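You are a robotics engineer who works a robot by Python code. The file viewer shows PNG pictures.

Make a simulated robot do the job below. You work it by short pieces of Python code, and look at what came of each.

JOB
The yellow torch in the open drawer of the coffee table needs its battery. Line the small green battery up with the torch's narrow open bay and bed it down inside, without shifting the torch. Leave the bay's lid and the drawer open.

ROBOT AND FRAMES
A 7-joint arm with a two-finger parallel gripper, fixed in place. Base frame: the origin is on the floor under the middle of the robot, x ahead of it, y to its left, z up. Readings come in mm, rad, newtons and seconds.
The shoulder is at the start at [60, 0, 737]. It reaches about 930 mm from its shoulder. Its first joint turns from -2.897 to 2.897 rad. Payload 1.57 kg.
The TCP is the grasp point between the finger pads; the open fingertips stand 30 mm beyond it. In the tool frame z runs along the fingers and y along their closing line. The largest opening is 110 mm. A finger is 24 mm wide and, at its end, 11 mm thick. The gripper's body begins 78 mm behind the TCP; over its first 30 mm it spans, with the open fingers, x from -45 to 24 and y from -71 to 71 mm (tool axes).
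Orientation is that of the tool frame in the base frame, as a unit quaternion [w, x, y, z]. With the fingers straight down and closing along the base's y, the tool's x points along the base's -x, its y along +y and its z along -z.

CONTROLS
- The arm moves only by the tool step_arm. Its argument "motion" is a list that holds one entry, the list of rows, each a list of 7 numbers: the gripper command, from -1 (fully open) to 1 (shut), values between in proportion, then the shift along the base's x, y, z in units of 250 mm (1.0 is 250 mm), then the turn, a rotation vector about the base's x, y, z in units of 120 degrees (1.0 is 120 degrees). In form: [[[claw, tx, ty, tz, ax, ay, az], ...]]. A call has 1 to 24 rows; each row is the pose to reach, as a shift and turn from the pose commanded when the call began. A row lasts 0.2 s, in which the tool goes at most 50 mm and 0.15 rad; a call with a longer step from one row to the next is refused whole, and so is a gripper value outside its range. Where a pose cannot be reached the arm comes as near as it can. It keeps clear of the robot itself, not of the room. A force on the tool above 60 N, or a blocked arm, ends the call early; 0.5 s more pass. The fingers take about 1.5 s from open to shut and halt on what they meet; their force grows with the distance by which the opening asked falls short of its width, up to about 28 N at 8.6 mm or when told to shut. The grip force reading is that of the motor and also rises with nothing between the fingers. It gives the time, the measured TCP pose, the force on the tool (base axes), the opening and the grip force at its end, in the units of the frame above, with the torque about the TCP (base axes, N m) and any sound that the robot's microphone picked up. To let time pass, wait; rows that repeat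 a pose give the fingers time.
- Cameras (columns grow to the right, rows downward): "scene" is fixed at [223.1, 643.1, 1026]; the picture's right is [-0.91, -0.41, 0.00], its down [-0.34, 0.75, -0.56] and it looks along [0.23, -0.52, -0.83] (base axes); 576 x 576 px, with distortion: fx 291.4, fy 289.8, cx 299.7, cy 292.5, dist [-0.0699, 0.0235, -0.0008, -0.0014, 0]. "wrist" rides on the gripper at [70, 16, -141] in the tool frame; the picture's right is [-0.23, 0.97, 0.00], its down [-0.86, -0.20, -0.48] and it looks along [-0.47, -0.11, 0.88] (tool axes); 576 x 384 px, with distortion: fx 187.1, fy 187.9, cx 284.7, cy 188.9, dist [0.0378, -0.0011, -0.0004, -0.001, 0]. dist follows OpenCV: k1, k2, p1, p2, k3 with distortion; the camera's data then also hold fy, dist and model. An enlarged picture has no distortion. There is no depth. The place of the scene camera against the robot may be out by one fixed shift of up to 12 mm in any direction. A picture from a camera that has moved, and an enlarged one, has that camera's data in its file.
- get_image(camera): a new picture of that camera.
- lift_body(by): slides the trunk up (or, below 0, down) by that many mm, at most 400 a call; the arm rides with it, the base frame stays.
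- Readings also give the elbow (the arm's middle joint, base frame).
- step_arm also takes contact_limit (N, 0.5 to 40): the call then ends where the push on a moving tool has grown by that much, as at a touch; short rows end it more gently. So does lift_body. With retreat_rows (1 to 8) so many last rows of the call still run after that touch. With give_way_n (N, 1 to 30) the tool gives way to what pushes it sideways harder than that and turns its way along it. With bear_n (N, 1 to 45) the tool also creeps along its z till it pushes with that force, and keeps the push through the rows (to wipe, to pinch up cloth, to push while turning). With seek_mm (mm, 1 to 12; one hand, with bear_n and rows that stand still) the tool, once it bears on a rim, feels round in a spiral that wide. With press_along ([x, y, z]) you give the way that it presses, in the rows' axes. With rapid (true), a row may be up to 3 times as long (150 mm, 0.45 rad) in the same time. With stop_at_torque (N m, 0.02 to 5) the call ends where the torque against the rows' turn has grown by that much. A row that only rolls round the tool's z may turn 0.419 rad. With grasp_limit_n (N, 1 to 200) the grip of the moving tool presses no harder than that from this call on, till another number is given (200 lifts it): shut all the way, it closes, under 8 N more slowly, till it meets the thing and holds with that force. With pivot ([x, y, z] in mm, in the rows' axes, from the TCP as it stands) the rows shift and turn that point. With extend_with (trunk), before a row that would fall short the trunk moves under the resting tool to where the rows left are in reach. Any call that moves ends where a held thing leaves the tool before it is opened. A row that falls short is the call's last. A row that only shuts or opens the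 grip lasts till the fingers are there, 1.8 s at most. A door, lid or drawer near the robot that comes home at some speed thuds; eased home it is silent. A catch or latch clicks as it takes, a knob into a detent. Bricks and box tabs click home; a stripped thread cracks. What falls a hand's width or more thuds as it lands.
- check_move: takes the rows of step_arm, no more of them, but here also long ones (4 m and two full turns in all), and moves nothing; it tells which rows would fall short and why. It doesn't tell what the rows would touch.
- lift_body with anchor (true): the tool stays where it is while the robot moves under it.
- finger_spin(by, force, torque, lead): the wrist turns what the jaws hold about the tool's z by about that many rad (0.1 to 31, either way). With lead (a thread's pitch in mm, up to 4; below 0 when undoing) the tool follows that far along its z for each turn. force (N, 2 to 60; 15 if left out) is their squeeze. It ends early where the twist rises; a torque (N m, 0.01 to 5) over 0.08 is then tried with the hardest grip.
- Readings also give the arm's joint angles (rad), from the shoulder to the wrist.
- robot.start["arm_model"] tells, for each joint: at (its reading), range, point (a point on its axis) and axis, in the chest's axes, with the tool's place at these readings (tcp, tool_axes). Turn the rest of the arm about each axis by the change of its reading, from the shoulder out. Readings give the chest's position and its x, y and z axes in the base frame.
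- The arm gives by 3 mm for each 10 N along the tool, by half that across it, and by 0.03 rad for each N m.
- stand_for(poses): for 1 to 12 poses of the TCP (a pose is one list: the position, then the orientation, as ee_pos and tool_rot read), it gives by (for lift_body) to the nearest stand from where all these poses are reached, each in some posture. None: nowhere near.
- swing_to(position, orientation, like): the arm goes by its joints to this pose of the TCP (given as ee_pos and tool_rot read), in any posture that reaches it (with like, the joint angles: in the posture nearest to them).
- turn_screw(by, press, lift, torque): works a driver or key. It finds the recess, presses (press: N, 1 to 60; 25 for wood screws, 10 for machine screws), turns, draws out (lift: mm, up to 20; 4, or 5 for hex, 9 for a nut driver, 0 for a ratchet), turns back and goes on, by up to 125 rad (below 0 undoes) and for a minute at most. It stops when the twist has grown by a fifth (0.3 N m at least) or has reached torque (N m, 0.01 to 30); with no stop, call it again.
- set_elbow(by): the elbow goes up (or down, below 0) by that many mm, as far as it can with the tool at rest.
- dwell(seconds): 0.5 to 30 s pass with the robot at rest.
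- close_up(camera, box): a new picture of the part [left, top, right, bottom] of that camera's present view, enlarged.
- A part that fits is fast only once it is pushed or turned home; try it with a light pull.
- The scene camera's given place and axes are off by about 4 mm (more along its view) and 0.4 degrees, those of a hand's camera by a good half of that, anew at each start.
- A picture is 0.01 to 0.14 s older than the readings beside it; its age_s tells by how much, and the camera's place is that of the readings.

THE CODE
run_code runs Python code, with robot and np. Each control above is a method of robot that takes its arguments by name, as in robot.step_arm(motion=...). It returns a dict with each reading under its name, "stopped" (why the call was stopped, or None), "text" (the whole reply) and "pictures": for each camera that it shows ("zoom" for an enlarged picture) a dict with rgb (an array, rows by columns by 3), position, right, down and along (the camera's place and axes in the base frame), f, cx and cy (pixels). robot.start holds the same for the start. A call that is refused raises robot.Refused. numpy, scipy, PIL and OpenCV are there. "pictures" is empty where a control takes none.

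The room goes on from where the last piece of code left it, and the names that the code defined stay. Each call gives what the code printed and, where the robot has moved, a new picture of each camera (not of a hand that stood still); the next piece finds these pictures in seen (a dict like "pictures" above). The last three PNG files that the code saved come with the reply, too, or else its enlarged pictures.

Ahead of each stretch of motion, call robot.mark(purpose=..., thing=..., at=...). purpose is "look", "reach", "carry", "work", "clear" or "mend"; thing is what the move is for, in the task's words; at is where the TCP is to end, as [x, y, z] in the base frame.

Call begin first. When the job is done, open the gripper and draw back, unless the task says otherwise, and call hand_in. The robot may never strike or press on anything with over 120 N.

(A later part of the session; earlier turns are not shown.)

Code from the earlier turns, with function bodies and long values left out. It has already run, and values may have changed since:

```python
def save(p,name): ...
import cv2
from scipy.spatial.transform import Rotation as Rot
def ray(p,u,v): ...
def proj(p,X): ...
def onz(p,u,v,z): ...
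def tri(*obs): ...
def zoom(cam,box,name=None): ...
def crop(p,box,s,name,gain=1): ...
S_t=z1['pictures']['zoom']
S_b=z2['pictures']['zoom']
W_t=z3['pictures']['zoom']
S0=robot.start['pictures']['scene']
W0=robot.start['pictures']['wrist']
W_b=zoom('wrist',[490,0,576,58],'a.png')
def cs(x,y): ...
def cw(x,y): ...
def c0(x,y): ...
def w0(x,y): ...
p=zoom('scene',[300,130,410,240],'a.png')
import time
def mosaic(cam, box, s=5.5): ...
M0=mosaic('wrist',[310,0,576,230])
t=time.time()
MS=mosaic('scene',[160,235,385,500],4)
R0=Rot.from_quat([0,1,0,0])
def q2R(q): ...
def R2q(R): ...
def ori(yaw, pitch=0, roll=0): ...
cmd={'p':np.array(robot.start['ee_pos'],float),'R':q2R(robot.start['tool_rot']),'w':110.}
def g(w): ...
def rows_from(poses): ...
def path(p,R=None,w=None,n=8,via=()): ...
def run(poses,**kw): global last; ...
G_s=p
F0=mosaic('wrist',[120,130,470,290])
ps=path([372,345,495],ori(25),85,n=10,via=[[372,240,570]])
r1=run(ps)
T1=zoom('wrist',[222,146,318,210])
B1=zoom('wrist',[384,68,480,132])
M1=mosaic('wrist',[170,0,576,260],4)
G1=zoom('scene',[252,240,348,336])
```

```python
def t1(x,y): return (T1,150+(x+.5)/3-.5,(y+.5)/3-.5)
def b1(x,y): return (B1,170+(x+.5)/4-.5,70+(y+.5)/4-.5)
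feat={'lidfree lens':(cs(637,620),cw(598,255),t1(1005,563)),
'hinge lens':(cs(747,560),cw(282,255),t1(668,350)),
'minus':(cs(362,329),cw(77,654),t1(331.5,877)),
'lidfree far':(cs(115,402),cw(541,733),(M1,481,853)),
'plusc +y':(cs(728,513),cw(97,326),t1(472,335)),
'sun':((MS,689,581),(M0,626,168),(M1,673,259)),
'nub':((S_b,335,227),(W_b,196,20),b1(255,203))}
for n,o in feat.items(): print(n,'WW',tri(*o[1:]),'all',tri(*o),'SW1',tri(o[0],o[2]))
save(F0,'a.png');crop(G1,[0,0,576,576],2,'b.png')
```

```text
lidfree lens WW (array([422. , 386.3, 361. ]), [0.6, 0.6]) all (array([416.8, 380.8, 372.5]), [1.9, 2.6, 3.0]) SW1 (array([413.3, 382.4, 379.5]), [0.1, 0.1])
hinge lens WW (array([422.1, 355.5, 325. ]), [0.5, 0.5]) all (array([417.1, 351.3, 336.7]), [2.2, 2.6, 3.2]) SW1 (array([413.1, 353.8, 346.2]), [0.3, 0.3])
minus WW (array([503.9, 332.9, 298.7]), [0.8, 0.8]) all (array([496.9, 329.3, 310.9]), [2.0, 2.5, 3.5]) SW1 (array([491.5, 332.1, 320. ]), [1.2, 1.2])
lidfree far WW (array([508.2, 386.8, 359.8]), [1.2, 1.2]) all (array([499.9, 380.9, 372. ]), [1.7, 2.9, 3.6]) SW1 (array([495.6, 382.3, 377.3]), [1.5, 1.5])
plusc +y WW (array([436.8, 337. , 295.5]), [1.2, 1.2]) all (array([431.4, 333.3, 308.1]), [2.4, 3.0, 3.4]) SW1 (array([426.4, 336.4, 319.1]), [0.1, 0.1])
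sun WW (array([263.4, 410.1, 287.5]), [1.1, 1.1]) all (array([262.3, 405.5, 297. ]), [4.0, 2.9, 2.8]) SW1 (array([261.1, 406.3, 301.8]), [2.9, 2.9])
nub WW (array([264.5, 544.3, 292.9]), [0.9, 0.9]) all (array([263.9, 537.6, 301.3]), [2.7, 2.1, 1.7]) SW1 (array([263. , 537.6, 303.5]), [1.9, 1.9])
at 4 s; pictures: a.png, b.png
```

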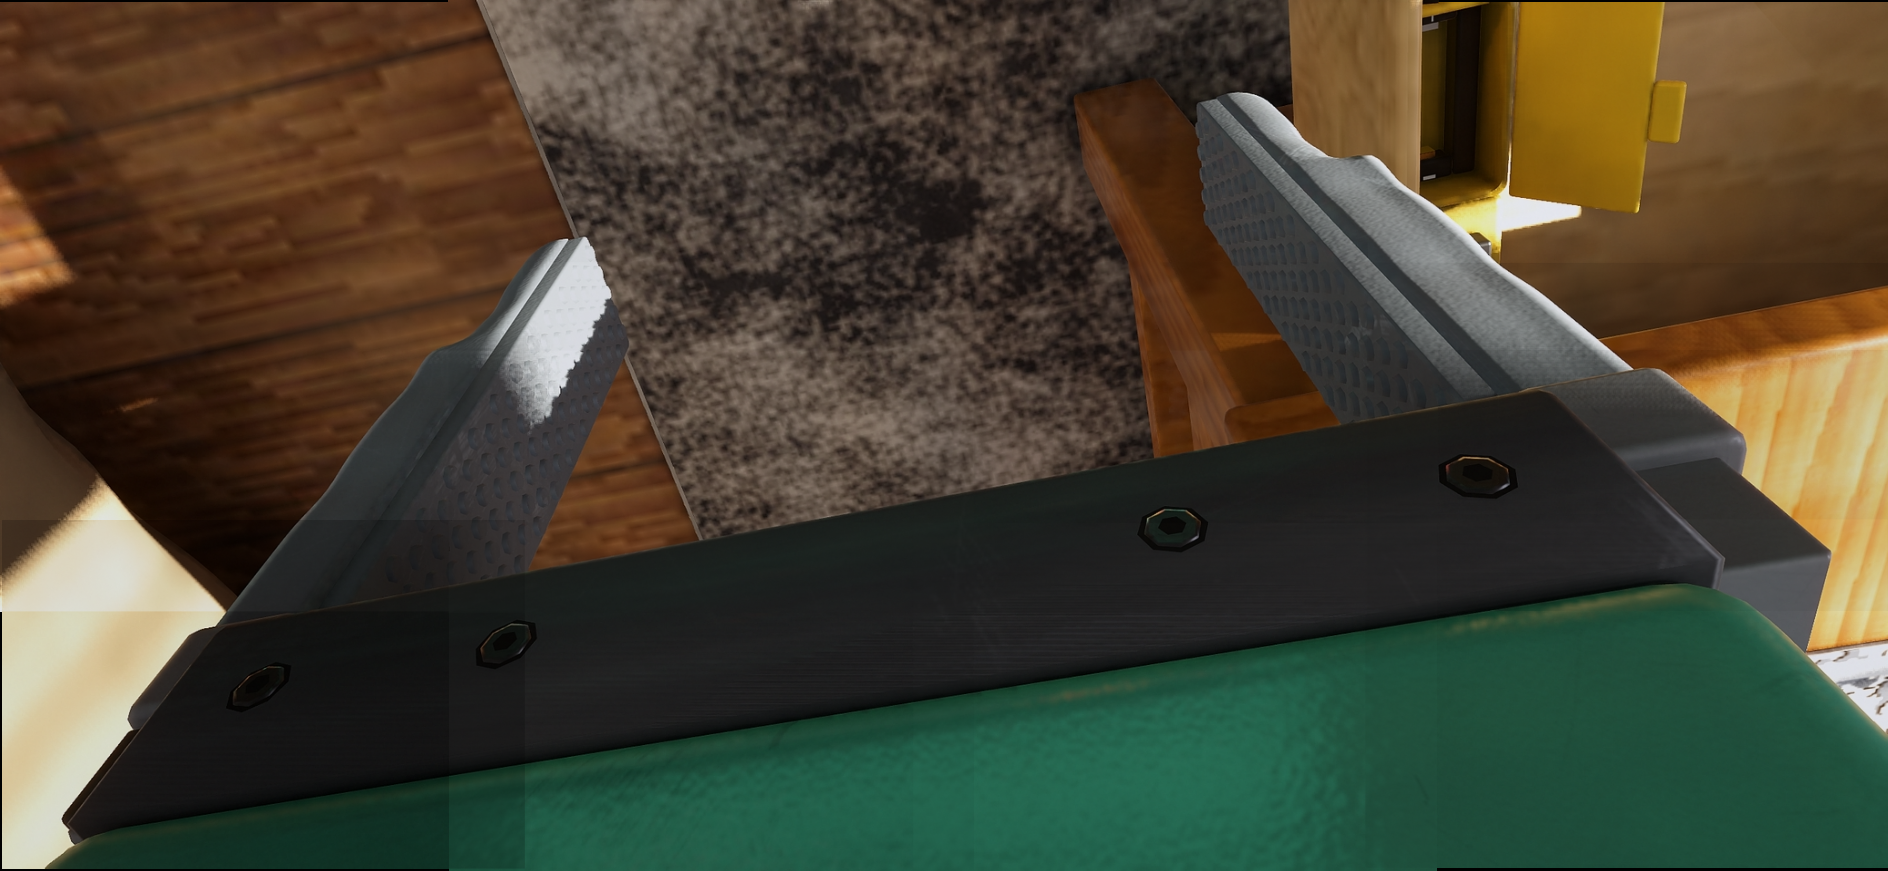

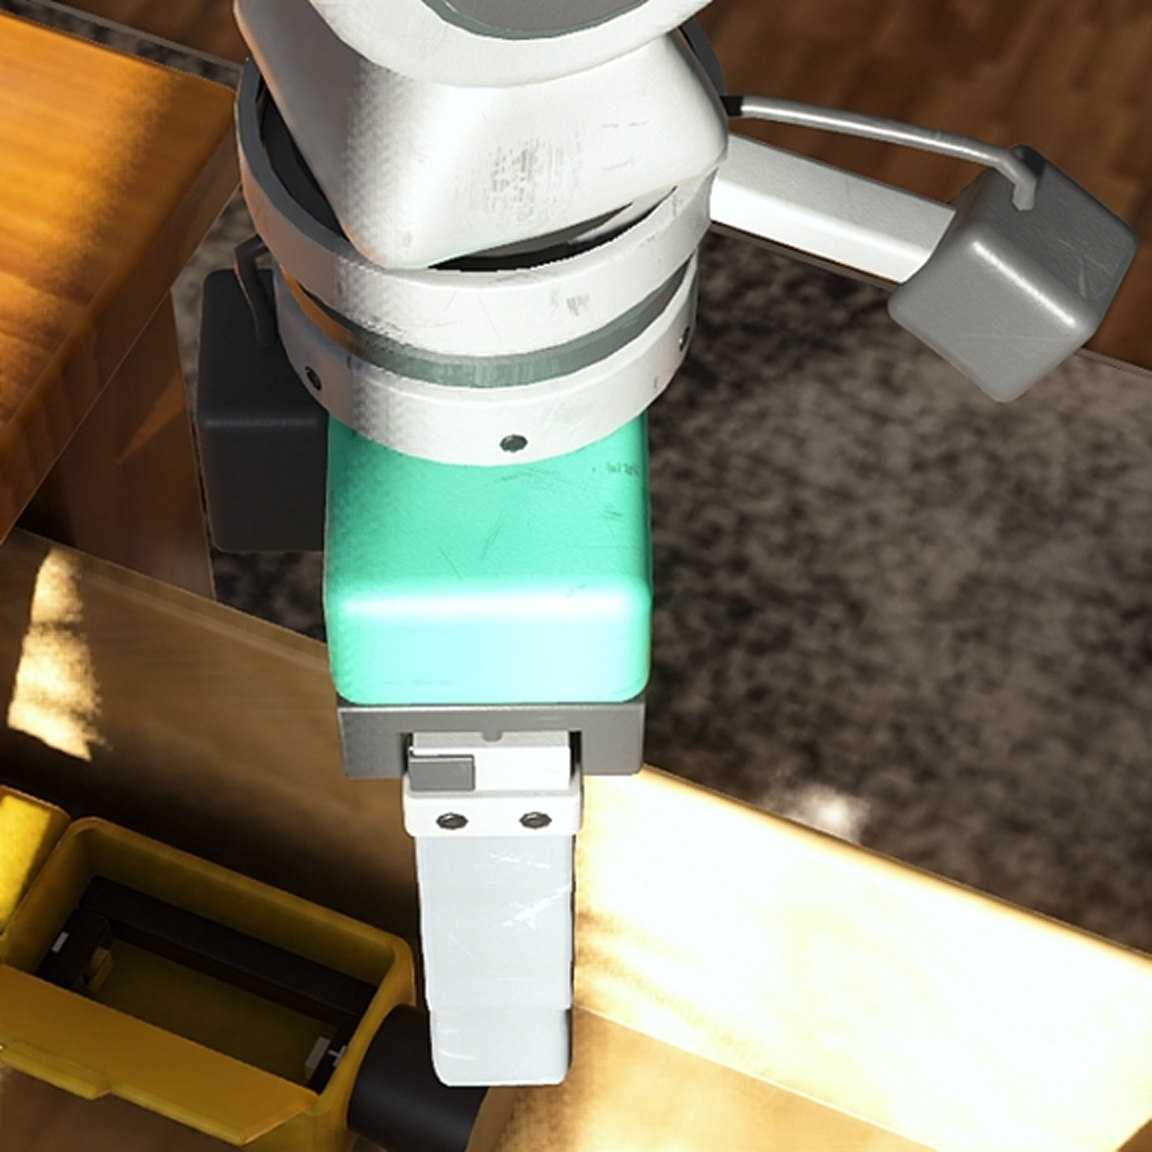

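```python
from scipy.optimize import least_squares
st0=robot.start
def tag(ps,r,cam):
    for p in ps: p['r']=r;p['cam']=cam
tag([W_t,W_b,M0,F0,W0],st0,'w');tag([S_t,S_b,MS,G_s,S0],st0,'s');tag([T1,B1,M1],r1,'w');tag([G1],r1,'s')
def g1(x,y): return (G1,(x+.5)/2-.5,(y+.5)/2-.5)
# tool-fixed features: name: (prior xyz, sigma xyz, on finger, [(obs, sx, sy)])
tf={'scrA':([22,48,-85],[2,9,5],0,[((F0,259,686),1,-1),((F0,1477,475),1,1)]),
'scrB':([22,27,-85],[2,9,5],0,[((F0,506,643),1,-1),((F0,1172,527),1,1)]),
'rail':([22,56,-78],[2,9,.5],0,[((F0,215,628),1,-1),((F0,1550,390),1,1),(g1(345,777),-1,1),(g1(642,773),1,1),((G_s,255,305),1,1)]),
'tip':([11.5,0,30],[.7,.4,.4],1,[((F0,586,237),1,-1),((F0,1196,103),1,1),((F0,629,346),-1,-1),((F0,1205,221),-1,1)]),
'fscr':([6.5,16,-71],[2,2,5],1,[(g1(453,820),-1,1),(g1(536,819),1,1),((G_s,164,329),-1,1),((G_s,196,338),1,1)]),
'step':([11.5,15,8],[1,3,8],1,[((F0,428,355),1,-1),((F0,1372,157),1,1),(g1(428,1004),-1,1),(g1(572,1006),1,1),((G_s,139,454),-1,1),((G_s,195,468),1,1)])}
def corr(p,x,pe=None):
    q=dict(p);A=np.array([p['right'],p['down'],p['along']]).T
    e=x[0:7] if p['cam']=='w' else x[7:14]
    pos=p['position']+A@e[:3];A=A@Rot.from_rotvec(np.radians(e[3:6])).as_matrix()
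    if pe is not None and p['cam']=='w':
        c=np.array(p['r']['ee_pos']);Re=Rot.from_rotvec(np.radians(pe[3:])).as_matrix()
        pos=c+pe[:3]+Re@(pos-c);A=Re@A
    q.update(position=pos,right=A[:,0],down=A[:,1],along=A[:,2],f=p['f']*(1+e[6]/100))
    if 'fy' in q: q['fy']=p['fy']*(1+e[6]/100)
    return q
def bundle(show=True):
    global X,PE,PT,TF
    fn=list(feat);tn=list(tf);ts=sorted({o[0]['r']['t'] for v in feat.values() for o in v if o[0]['cam']=='w'})
    def un(x):
        i=14;pe={t:x[i+6*k:i+6*k+6] for k,t in enumerate(ts)};i+=6*len(ts)
        P={n:x[i+3*k:i+3*k+3] for k,n in enumerate(fn)};i+=3*len(fn)
        T={n:x[i+3*k:i+3*k+3] for k,n in enumerate(tn)};return pe,P,T
    def res(x):
        pe,P,T=un(x);r=[x[:14]/np.array([2,2,2.5,.2,.2,.2,.3,7,7,8,.35,.35,.35,.3])]
        for t in ts: r.append(pe[t]/np.array([.5,.5,.5,.1,.1,.1]))
        for n in fn:
            for p,u,v in feat[n]: r.append((proj(corr(p,x,pe.get(p['r']['t'])),P[n])-[u,v])/1.3)
        for n in tn:
            pr,sg,fi,ob=tf[n];r.append((T[n]-pr)/np.array(sg))
            for (p,u,v),sx,sy in ob:
                L=(T[n]+[0,fi*p['r']['gripper_width']/2,0])*[sx,sy,1]
                r.append((proj(corr(p,x),np.array(p['r']['ee_pos'])+q2R(p['r']['tool_rot']).apply(L))-[u,v])/(2 if p['cam']=='w' else 3))
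        r.append((T['scrA']-T['scrB'])[[0,2]]/.05)
        r.append([(P['lidfree lens'][2]-P['lidfree far'][2])/.5])
        return np.concatenate(r)
    x0=np.concatenate([np.zeros(14+6*len(ts)),*[tri(*feat[n])[0] for n in fn],*[tf[n][0] for n in tn]])
    s=least_squares(res,x0,loss='soft_l1');X=s.x;PE,PT,TF=un(X)
    sd=np.sqrt(np.diag(np.linalg.inv(s.jac.T@s.jac)));_,Ps,_=un(sd)
    if show:
        print('cost',s.cost,len(s.fun)-len(X),'wrist',X[:7],'scene',X[7:14]);print(PE)
        for n in fn: print(n,PT[n].round(1),Ps[n].round(1))
        for n in tn: print(n,TF[n].round(1))
def C(p): return corr(p,X,PE.get(p['r']['t']))
def Co(o): return (C(o[0]),o[1],o[2])
bundle()
```

```text
cost 11.934894449597536 70 wrist [-1.558 -2.55  -2.932 -0.02  -0.076 -0.175 -0.11 ] scene [-0.684  3.58  -2.637 -0.032 -0.117 -0.23   0.   ]
{0.0: array([-0.09 , -0.021,  0.009, -0.008,  0.028, -0.001]), 3.5: array([ 0.044, -0.072,  0.075,  0.003, -0.023,  0.009])}
lidfree lens [416.6 382.6 366. ] [0.9 0.7 1.6]
hinge lens [417.1 352.3 329.8] [1.  0.7 1.9]
minus [498.3 330.  303.6] [1.3 0.8 2.2]
lidfree far [501.1 382.8 366. ] [1.1 0.8 1.6]
plusc +y [431.4 333.9 300.5] [1.1 0.8 2.1]
sun [259.3 406.7 290.3] [0.9 0.9 2.1]
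nub [260.2 540.7 295. ] [0.9 1.2 2.1]
scrA [ 22.7  45.4 -85.9]
scrB [ 22.7  24.9 -85.9]
rail [ 22.6  54.4 -78. ]
tip [11.5  0.2 30. ]
fscr [  6.5  15.9 -70.1]
step [11.9 14.9 -7.4]
at 4 s; pictures: none, as the robot has not moved
```

```python
def toolray(p,u,v):
    o,d=ray(corr(p,X),u,v);R=q2R(p['r']['tool_rot']);return R.inv().apply(o-p['r']['ee_pos']),R.inv().apply(d)
def ontool(p,u,v,ax,val):
    o,d=toolray(p,u,v);return o+d*(val-o[ax])/d[ax]
for uv in [(1196,103),(1215,99),(1235,93),(1255,95),(1275,110),(1300,138),(1330,155),(1372,157),(1420,200),(1500,265),(1560,310),(1630,368)]:
    print(uv,ontool(F0,*uv,0,11.7).round(1))
print('green',ontool(F0,1700,585,0,24),ontool(F0,1887,735,0,23),ontool(*g1(490,700),2,-93))
zr=PT['minus'][2]-.3;zm=PT['hinge lens'][2]
for n,a,z in [('rail-y out',(243,252),zr),('rail-y out',(153,845),zr),('rail-y in',(335,272),zr),('rail-y in',(252,765),zr),('rail+y in',(541,316),zr),('rail+y in',(444,790),zr),('rail+y out',(630,325),zr),('rail+y out',(509,905),zr),('plusc',(396,320),zr-3),('plusc',(472,335),zr-3),('spring top',(311,778),zr-3),('spring top',(384,789),zr-3),('minus blk',(248,805),zr),('minus blk',(433,830),zr),('minus blk back',(245,865),zr),('outer rim',(184,270),zm-2),('outer rim',(87,925),zm-2),('inner rim lens',(430,285),zm),('outer rim far',(300,1005),zm)]:
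    print(n,onz(*Co(t1(*a)),z).round(1))
print('spring',tri(Co(t1(311,778)),Co(cs(435,345))),tri(Co(t1(384,789)),Co(cs(406,384)),Co(cw(90,600))))
print('blk floor corner',tri(Co(t1(258,759)),Co(cs(443,327))))
zb=PT['nub'][2]
for zb in (295,297):
    pts=[onz(*Co(b1(*a)),zb) for a in [(152,290),(372,124),(565,783),(783,638)]]
    a=(pts[0]+pts[1])/2;b=(pts[2]+pts[3])/2;print(a,b,np.linalg.norm(a-b),np.degrees(np.arctan2(*(b-a)[1::-1])))
    pts=[onz(C(S_b),*a,zb) for a in [(325,219),(344,246),(230,303),(250,331)]]
    a=(pts[0]+pts[1])/2;b=(pts[2]+pts[3])/2;print(a,b,np.linalg.norm(a-b),np.degrees(np.arctan2(*(b-a)[1::-1])),np.linalg.norm(pts[2]-pts[3]))
def yline(*obs): # line along y: intersect in xz
    A=[];b=[]
    for o in obs:
        c,d=ray(*Co(o));n=np.array([d[2],-d[0]]);n/=np.linalg.norm(n);A.append(n);b.append(n@c[[0,2]])
    return np.linalg.lstsq(np.array(A),np.array(b),rcond=None)[0]
print('panel inner top',yline((MS,690,740),(M1,1180,113)))
print('wall inner top',yline((MS,668,740),(M1,1180,212)))
print('table top edge',yline((MS,300,290),(M0,1100,978)))
print('table low edge',yline((MS,300,345),(M0,1100,922)))
print('floor front',onz(C(M1),381,95,289),onz(C(M1),1235,320,289))
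```

```text
(1196, 103) [11.7 55.3 29.8]
(1215, 99) [11.7 58.5 29.7]
(1235, 93) [11.7 62.1 30.5]
(1255, 95) [11.7 64.5 27.4]
(1275, 110) [11.7 64.9 18.6]
(1300, 138) [11.7 64.3  5. ]
(1330, 155) [11.7 65.5 -3.3]
(1372, 157) [11.7 69.9 -6.9]
(1420, 200) [ 11.7  69.5 -22.6]
(1500, 265) [ 11.7  69.6 -41.5]
(1560, 310) [ 11.7  70.  -52.1]
(1630, 368) [ 11.7  70.  -63.2]
green [ 24.     50.848 -99.241] [  23.      53.079 -108.819] [ -0.317  50.357 -93.   ]
rail-y out [426.1 309.  303.3]
rail-y out [498.5 309.4 303.3]
rail-y in [426.3 318.7 303.3]
rail-y in [485.9 318.9 303.3]
rail+y in [426.6 340.5 303.3]
rail+y in [484.5 340.5 303.3]
rail+y out [425.7 349.8 303.3]
rail+y out [497.8 350.4 303.3]
plusc [431.4 325.7 300.3]
plusc [431.4 333.9 300.3]
spring top [487.8 325.6 300.3]
spring top [487.5 333.9 300.3]
minus blk [491.1 319.2 303.3]
minus blk [489.9 340.2 303.3]
minus blk back [498.9 320.  303.3]
outer rim [419.7 305.2 327.8]
outer rim [495.  305.2 327.8]
inner rim lens [415.6 328.6 329.8]
outer rim far [499.  329.  329.8]
spring (array([488.4, 325.6, 298.9]), [0.1, 0.1]) (array([488.5, 334.1, 299.5]), [0.5, 0.4, 0.2])
blk floor corner (array([491.3, 319.1, 291.9]), [0.0, 0.0])
[260.449 541.27  295.   ] [282.679 586.096 295.   ] 50.03524326253452 63.62278228477255
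[259.784 542.602 295.   ] [281.434 585.722 295.   ] 48.25024213476679 63.340524274378325 12.743944702528347
[260.675 540.024 297.   ] [282.775 584.587 297.   ] 49.74186693634366 63.62278228477265
[259.681 542.888 297.   ] [281.271 585.891 297.   ] 48.11825929685087 63.340524274378375 12.709085147142343
panel inner top [222.918 416.96 ]
wall inner top [233.139 393.782]
table top edge [519.003 449.091]
table low edge [503.627 440.386]
floor front [233.389 287.001 289.   ] [231.891 636.693 289.   ]
at 4 s; pictures: none, as the robot has not moved
```

```python
robot.mark(purpose='reach',thing='green battery',at=[295,549,322])
ps=path([300,546.5,385],ori(63.5),80,n=11,via=[[335,470,490],[302,545,470]])
print(robot.check_move(motion=[rows_from(ps+[(np.array([295,549,320]),ori(63.5),80)])])['text'])
r2=run(ps)
M2=mosaic('wrist',[170,60,576,260],4.5);tag([M2],r2,'w')
G2=mosaic('scene',[225,345,345,475],5);tag([G2],r2,'s')
save(M2,'a.png');save(G2,'b.png')
```

```text
every row is in reach
t: 6.2
ee_pos: [299.2, 545.3, 383.6]
tool_rot: [-0.002, -0.526, 0.85, 0.0]
wrist_force: [0.9, -0.9, -0.7]
wrist_torque: [0.04, 0.0, -0.01]
gripper_width: 80.9
gripper_force: 0.1
joint angles: [-1.138, 0.99, 0.333, 0.935, -0.024, 0.89, 0.049]
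elbow: [181.8, 266.0, 827.7]
joints allow a turn about the tool's z of: [2.967, -2.967]
trunk travel left (down, up): [-144.0, 446.0]
chest position: [-10.4, 0.8, 739.2]
chest axes: [[0.9999, 0.0, 0.0145], [0.0, 1.0, -0.0002], [-0.0145, 0.0002, 0.9999]]
at 6 s; pictures: scene, wrist, a.png, b.png
```

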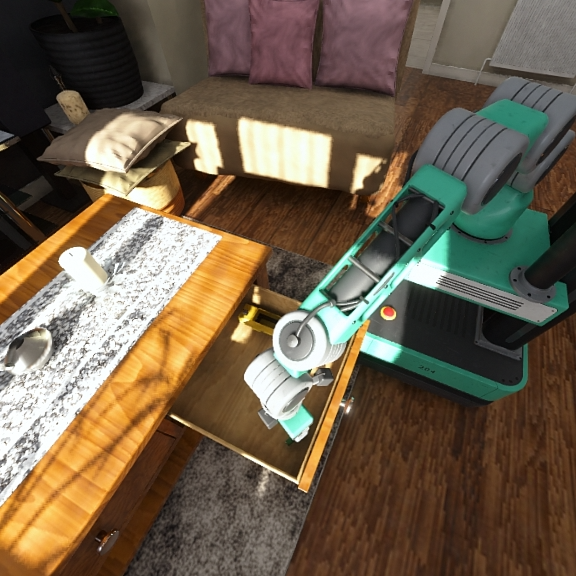

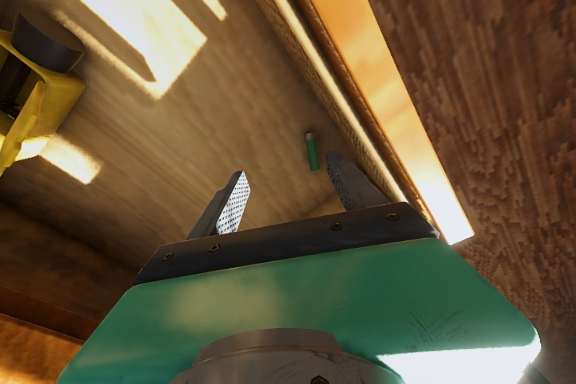

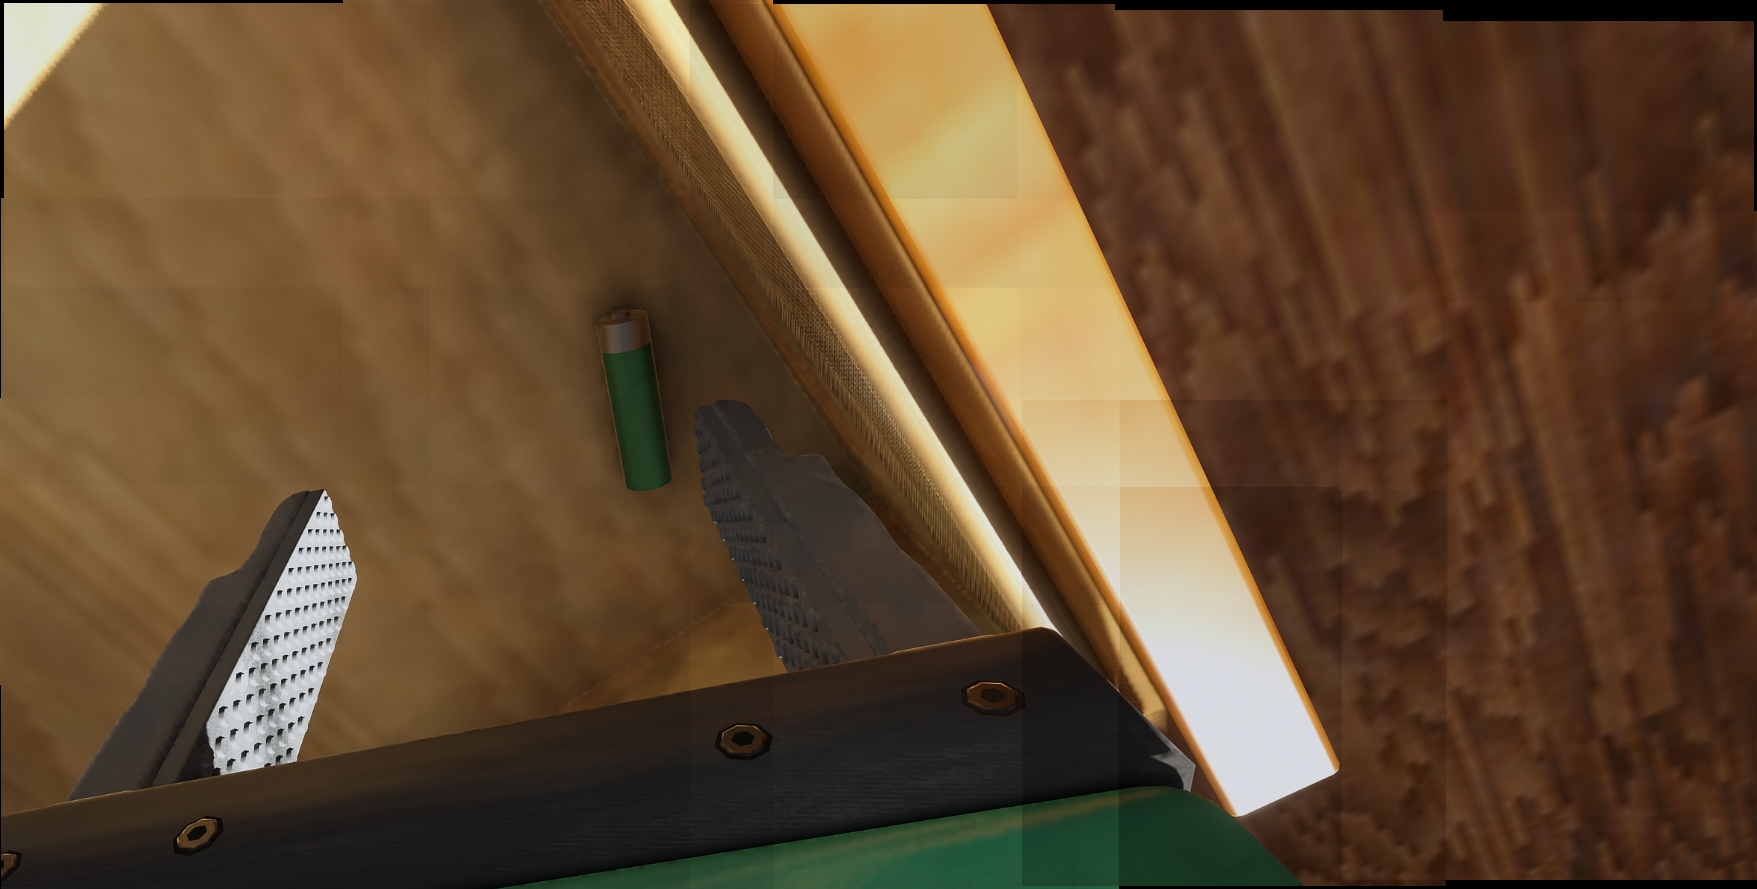

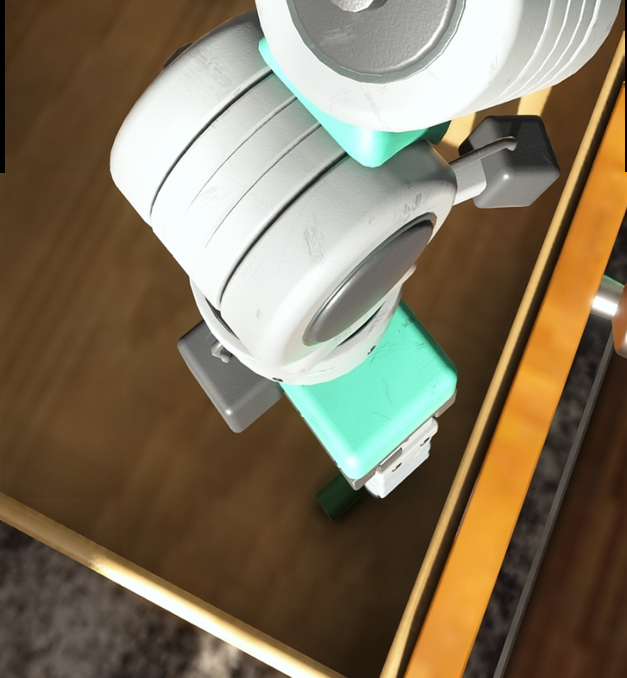

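```python
B2=zoom('wrist',[266,118,362,182]);L2=mosaic('wrist',[0,0,190,200],4);tag([B2,L2],r2,'w')
crop(B2,[180,40,380,340],4,'a.png',1.6);crop(L2,[0,0,700,800],1.5,'b.png',1.4)
```

```text
at 6 s; pictures: a.png, b.png
```

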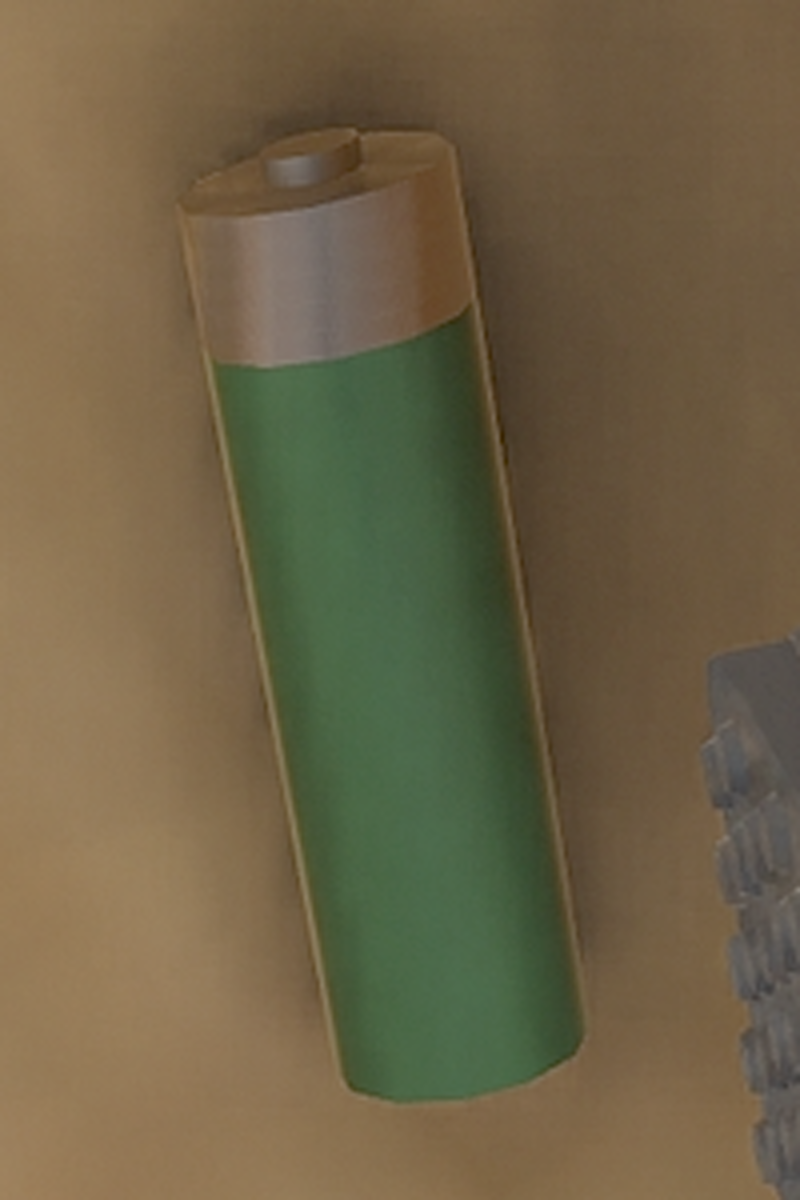

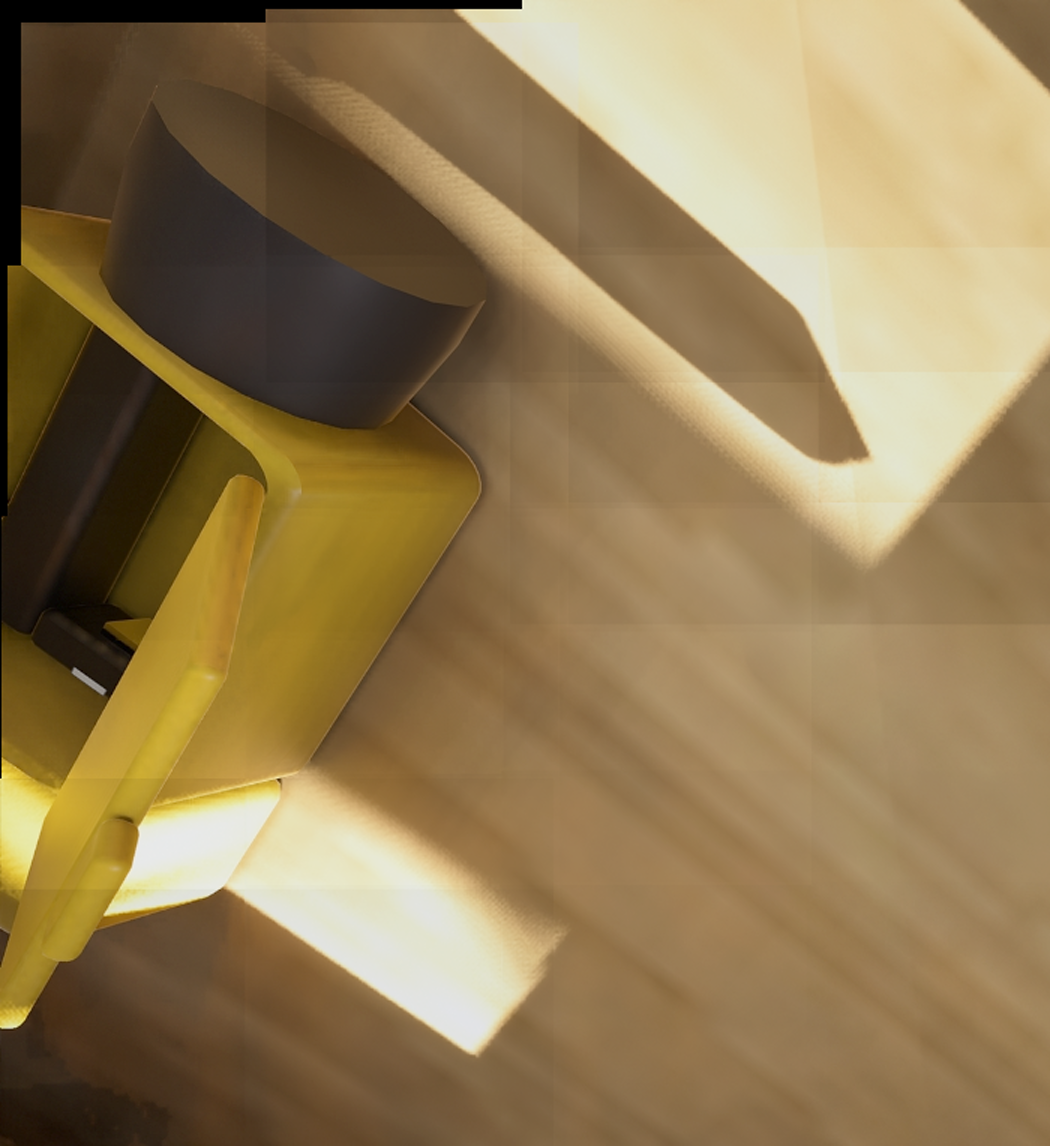

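```python
def b2(x,y): return (B2,180+(x+.5)/4-.5,40+(y+.5)/4-.5)
def l2(x,y): return (L2,(x+.5)/1.5-.5,(y+.5)/1.5-.5)
feat['nub']=feat['nub'][:3]+(b2(311,142),)
feat['minus']=feat['minus'][:3]+(l2(89,681),)
feat['lidfree lens']=feat['lidfree lens'][:3]+(l2(198,676),)
feat['spring -y']=(cs(435,345),t1(311,778),l2(104,624))
feat['bat minus']=((S_b,240,317),b1(674,711),b2(464,1062))
feat['panel corner']=((MS,580,1042),(M2,1237,815))
bundle()
print('panel inner top',yline((MS,690,740),(M1,1180,113),(M2,1000,400)))
print('wall inner top',yline((MS,668,740),(M1,1180,212),(M2,885,400)))
print('floor front',yline((M1,800,207),(M2,740,275),(M0,600,79)))
a,b=PT['nub'],PT['bat minus'];print((a+b)/2,np.linalg.norm(a-b),np.degrees(np.arctan2(*(b-a)[1::-1])))
print('dia',np.linalg.norm(onz(*Co(b2(177,203)),a[2])-onz(*Co(b2(458,146)),a[2])))
```

```text
cost 16.328401256871246 83 wrist [-1.445 -2.771 -3.599 -0.093 -0.105 -0.163 -0.046] scene [-1.649  4.923 -1.674  0.079 -0.043 -0.077 -0.009]
{0.0: array([-0.085,  0.004,  0.025,  0.005,  0.037, -0.01 ]), 3.5: array([ 0.207, -0.091,  0.062, -0.013, -0.031,  0.   ]), 6.2: array([-0.719, -0.103,  0.018,  0.015, -0.016,  0.011])}
lidfree lens [417.  382.6 366.4] [0.8 0.5 1.3]
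hinge lens [417.2 352.1 330.3] [0.9 0.6 1.6]
minus [498.2 329.7 304.2] [1.1 0.6 1.5]
lidfree far [501.2 382.5 366.5] [1.  0.7 1.3]
plusc +y [431.6 333.7 301.1] [1.  0.6 1.8]
sun [259.6 406.7 290.6] [0.8 0.7 2. ]
nub [260.6 540.4 295.6] [0.7 0.8 1.9]
spring -y [487.9 325.5 300.8] [1.2 0.7 1.6]
bat minus [283.  585.6 295.8] [0.8 1.  2. ]
panel corner [223.3 653.3 414.7] [0.8 1.1 1.2]
scrA [ 22.6  45.9 -85.9]
scrB [ 22.6  25.2 -85.9]
rail [ 22.6  54.8 -78. ]
tip [11.5  0.3 30. ]
fscr [  6.5  15.7 -69.3]
step [11.9 15.1 -7.4]
panel inner top [224.079 418.472]
wall inner top [233.831 397.397]
floor front [228.977 264.553]
[271.822 562.995 295.666] 50.49694436913869 63.6742699002904
dia 14.157730301947648
at 6 s; pictures: none, as the robot has not moved
```

```python
robot.mark(purpose='reach',thing='green battery',at=[296,548.8,321.5])
r3=run(path([296.8,550,322.9],ori(63.6),n=8),contact_limit=5)
B3=mosaic('wrist',[200,110,400,225],5.5);tag([B3],r3,'w');crop(B3,[0,0,1200,700],1.3,'a.png',1.5)
```

```text
t: 9.2
ee_pos: [298.4, 549.3, 321.3]
tool_rot: [-0.002, -0.526, 0.851, 0.001]
wrist_force: [0.2, -0.4, 0.0]
wrist_torque: [0.01, 0.03, -0.01]
gripper_width: 80.9
gripper_force: 0.1
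joint angles: [-1.145, 1.159, 0.319, 0.826, -0.023, 0.845, 0.056]
elbow: [185.2, 276.1, 776.0]
joints allow a turn about the tool's z of: [2.967, -2.967]
trunk travel left (down, up): [-144.0, 446.0]
chest position: [-10.4, 0.8, 739.2]
chest axes: [[0.9999, 0.0, 0.0145], [0.0, 1.0, -0.0002], [-0.0145, 0.0002, 0.9999]]
at 9 s; pictures: scene, wrist, a.png
```

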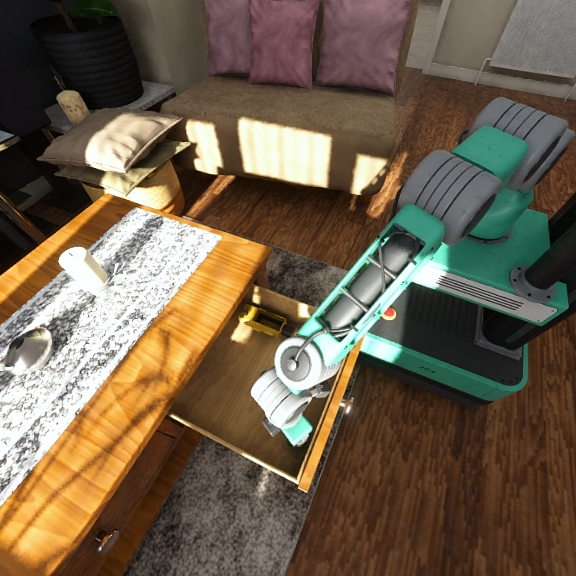

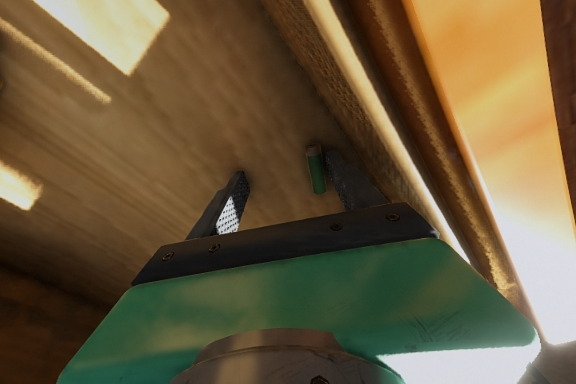

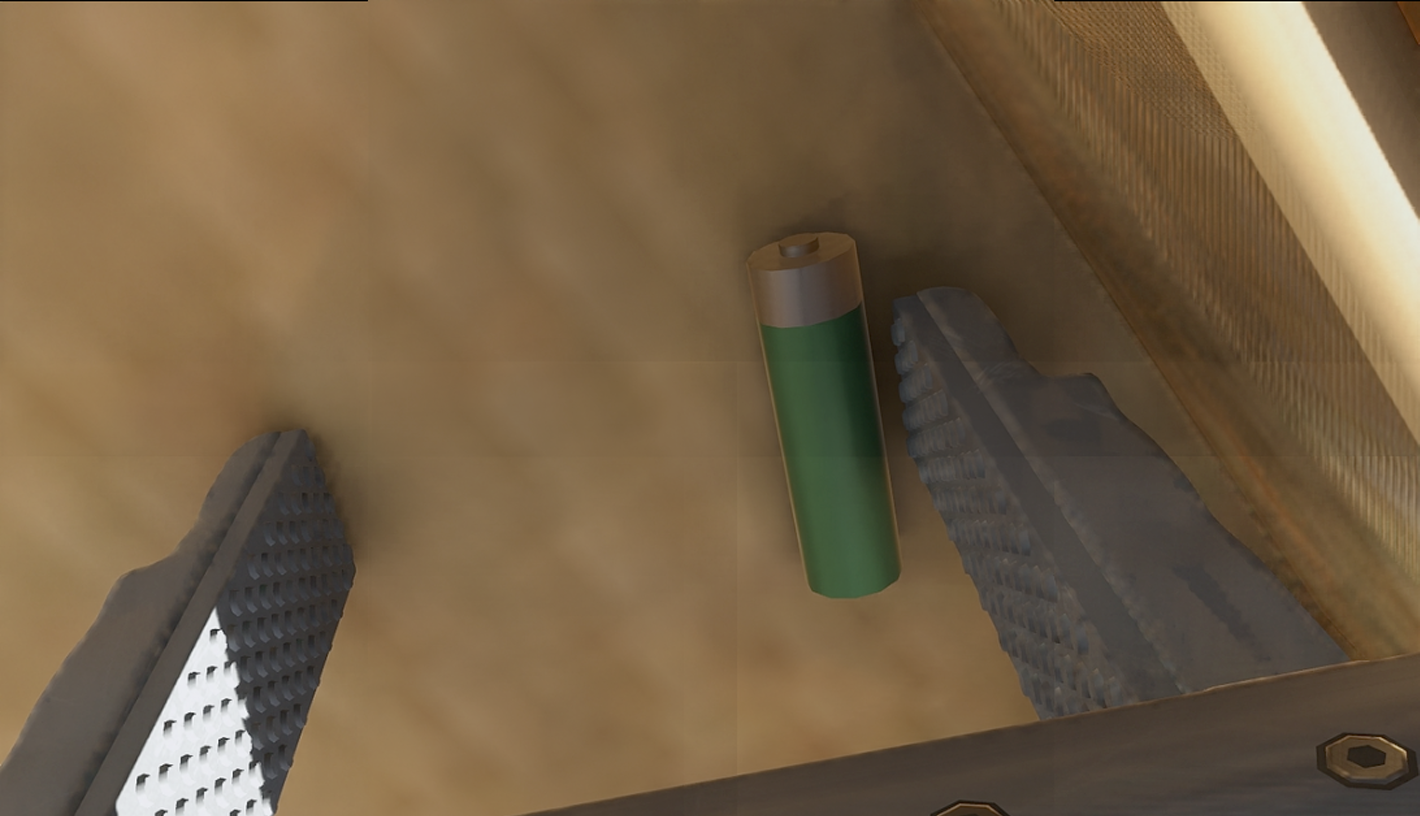

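```python
def b3(x,y): return (B3,(x+.5)/1.3-.5,(y+.5)/1.3-.5)
feat['nub']=feat['nub'][:4]+(b3(798.5,240),)
feat['bat minus']=feat['bat minus'][:3]+(b3(854,580),)
bundle()
for n in('nub','bat minus'): print(q2R(r3['tool_rot']).inv().apply(PT[n]-r3['ee_pos']))
```

```text
cost 16.70779967277332 87 wrist [-1.429 -2.874 -3.725 -0.129 -0.109 -0.15  -0.042] scene [-1.46   5.195 -1.522  0.103 -0.067 -0.045 -0.011]
{0.0: array([-0.087,  0.029,  0.036,  0.016,  0.04 , -0.016]), 3.5: array([ 0.304, -0.068,  0.075, -0.008, -0.04 , -0.012]), 6.2: array([-0.42 , -0.063,  0.062,  0.015, -0.025,  0.008]), 9.2: array([-0.227, -0.092, -0.071, -0.002,  0.002,  0.011])}
lidfree lens [417.1 382.7 366.6] [0.7 0.5 1.2]
hinge lens [417.4 352.2 330.5] [0.9 0.5 1.6]
minus [498.4 329.7 304.4] [1.1 0.6 1.5]
lidfree far [501.3 382.6 366.7] [1.  0.6 1.3]
plusc +y [431.7 333.8 301.3] [1.  0.5 1.8]
sun [259.9 406.8 290.8] [0.6 0.7 2. ]
nub [260.9 540.4 295.7] [0.5 0.7 1.9]
spring -y [488.1 325.5 301. ] [1.1 0.7 1.6]
bat minus [283.4 585.6 296.1] [0.6 1.  1.9]
panel corner [223.6 653.2 414.9] [0.6 1.1 1.2]
scrA [ 22.6  46.  -85.9]
scrB [ 22.6  25.2 -85.9]
rail [ 22.6  54.9 -78. ]
tip [11.5  0.3 30. ]
fscr [  6.5  15.6 -69.2]
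step [11.9 15.2 -7.4]
[24.64  29.474 25.729]
[-25.805  29.584  25.253]
at 9 s; pictures: none, as the robot has not moved
```

```python
robot.mark(purpose='reach',thing='green battery',at=[298,549,321.3])
r4=run([(cmd['p'],cmd['R'],0)]*3,grasp_limit_n=7.5)
B4=mosaic('wrist',[200,110,400,225],5.5);tag([B4],r4,'w');crop(B4,[0,0,1200,700],1.3,'a.png',1.5)
```

```text
t: 14.8
ee_pos: [298.2, 550.8, 321.7]
tool_rot: [0.001, -0.527, 0.85, 0.0]
wrist_force: [-0.2, -0.6, 2.1]
mean force: [-0.08, 0.09, 0.13]
wrist_torque: [-0.04, 0.06, 0.01]
gripper_width: 12.2
gripper_force: 7.7
joint angles: [-1.147, 1.159, 0.318, 0.826, -0.017, 0.845, 0.052]
elbow: [184.3, 276.5, 777.0]
joints allow a turn about the tool's z of: [2.967, -2.967]
trunk travel left (down, up): [-144.0, 446.0]
chest position: [-10.4, 0.7, 739.2]
chest axes: [[0.9999, 0.0, 0.0146], [0.0, 1.0, -0.0001], [-0.0146, 0.0001, 0.9999]]
at 15 s; pictures: scene, wrist, a.png
```

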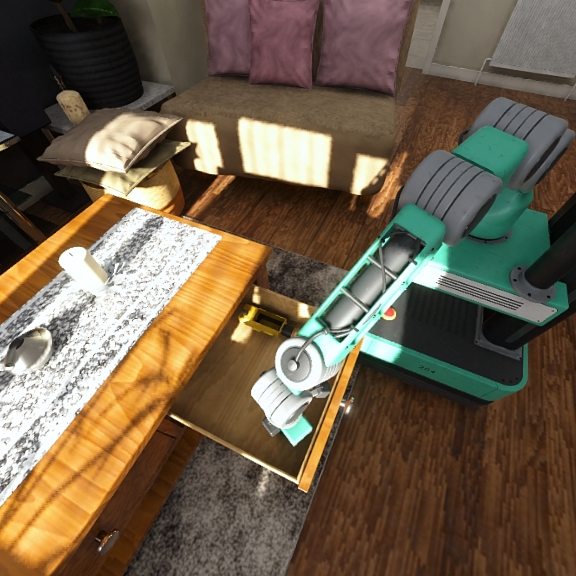

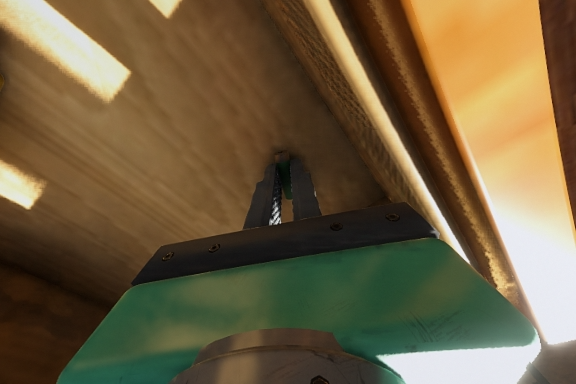

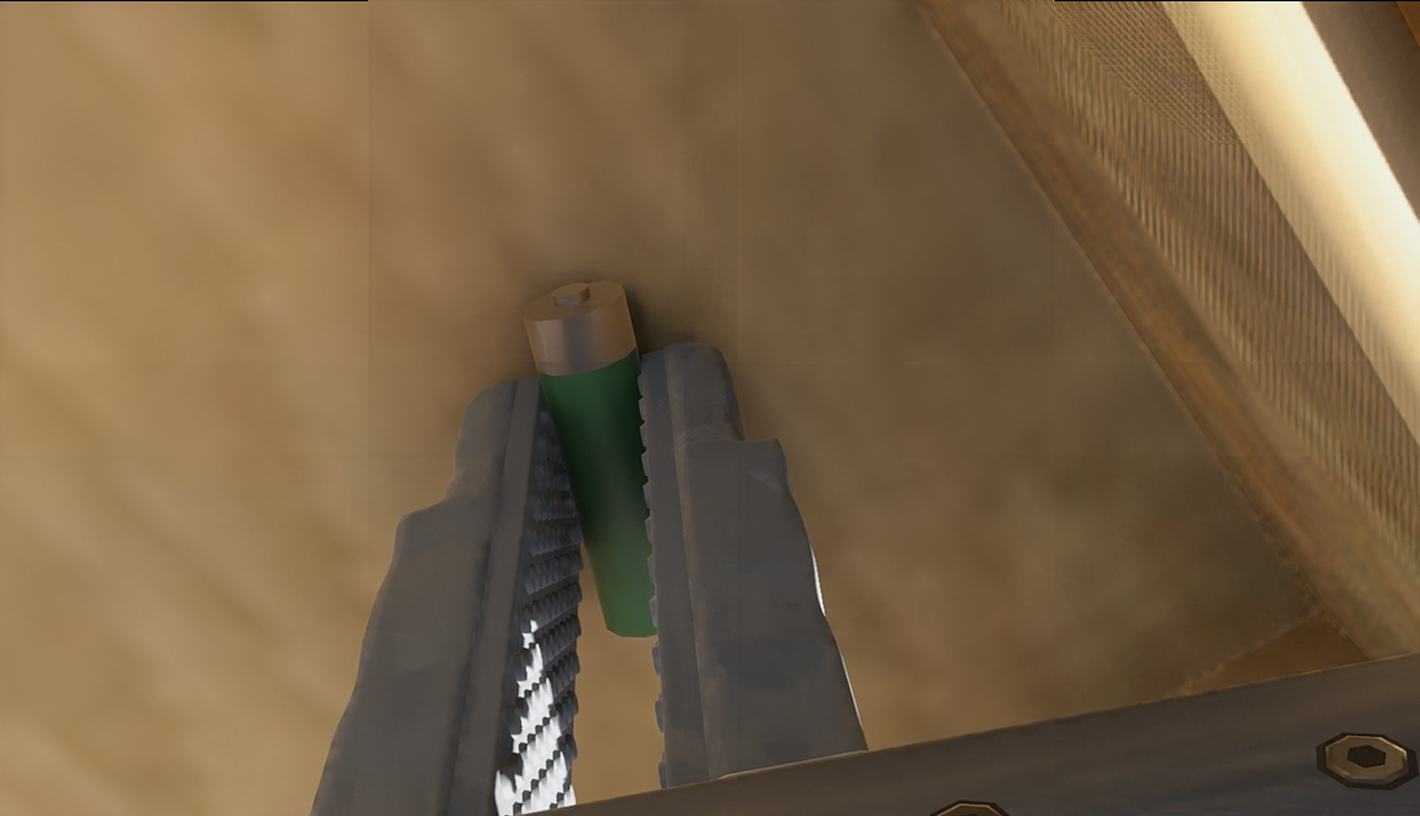

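```python
def b4(x,y): return (B4,(x+.5)/1.3-.5,(y+.5)/1.3-.5)
print('nub in tool',ontool(*b4(570.5,290),2,26),ontool(*b4(570.5,290),1,0))
ps=path([455,329.7,380],ori(0,6),0,n=18,via=[[300,548,420],[380,440,470],[450,325,460]])
for p,R,w in ps: print((p+R.apply([0,0,33])).round(),(p+R.apply([-45,-20,-95])).round())
print(robot.check_move(motion=[rows_from(ps)])['text'])
robot.mark(purpose='carry',thing='green battery',at=[457.7,329.7,336.5])
r5=run(ps)
T5=mosaic('wrist',[225,100,375,225],5.5);tag([T5],r5,'w');crop(T5,[0,0,900,750],1.7,'a.png',1.6)
G5=zoom('scene',[215,260,311,356],'b.png');tag([G5],r5,'s')
```

```text
nub in tool [26.195 -1.557 26.   ] [30.815  0.    10.284]
[297. 550. 293.] [335. 581. 421.]
[298. 549. 301.] [336. 579. 430.]
[300. 547. 315.] [339. 575. 443.]
[304. 541. 331.] [345. 567. 460.]
[312. 531. 350.] [354. 553. 479.]
[324. 515. 369.] [366. 533. 498.]
[340. 493. 385.] [382. 508. 515.]
[359. 467. 399.] [401. 477. 529.]
[379. 439. 407.] [421. 444. 538.]
[399. 410. 410.] [440. 410. 541.]
[417. 384. 408.] [457. 380. 539.]
[432. 362. 401.] [470. 354. 533.]
[443. 347. 391.] [480. 335. 523.]
[451. 337. 379.] [486. 322. 511.]
[455. 332. 367.] [489. 315. 499.]
[457. 330. 356.] [490. 311. 488.]
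[458. 330. 350.] [490. 310. 482.]
[458. 330. 347.] [490. 310. 479.]
every row is in reach
t: 18.7
ee_pos: [457.8, 329.2, 377.5]
tool_rot: [0.053, -0.001, 0.999, 0.002]
wrist_force: [-0.2, 0.3, -1.0]
wrist_torque: [0.0, -0.03, -0.01]
gripper_width: 12.2
gripper_force: 7.9
joint angles: [-0.723, 0.646, 0.539, 1.323, 0.068, 0.56, 0.682]
elbow: [251.2, 165.8, 886.6]
joints allow a turn about the tool's z of: [2.269, -3.665]
trunk travel left (down, up): [-144.0, 446.0]
chest position: [-10.4, 0.7, 739.2]
chest axes: [[0.9999, 0.0, 0.0145], [0.0, 1.0, -0.0002], [-0.0145, 0.0002, 0.9999]]
at 19 s; pictures: scene, wrist, a.png, b.png
```

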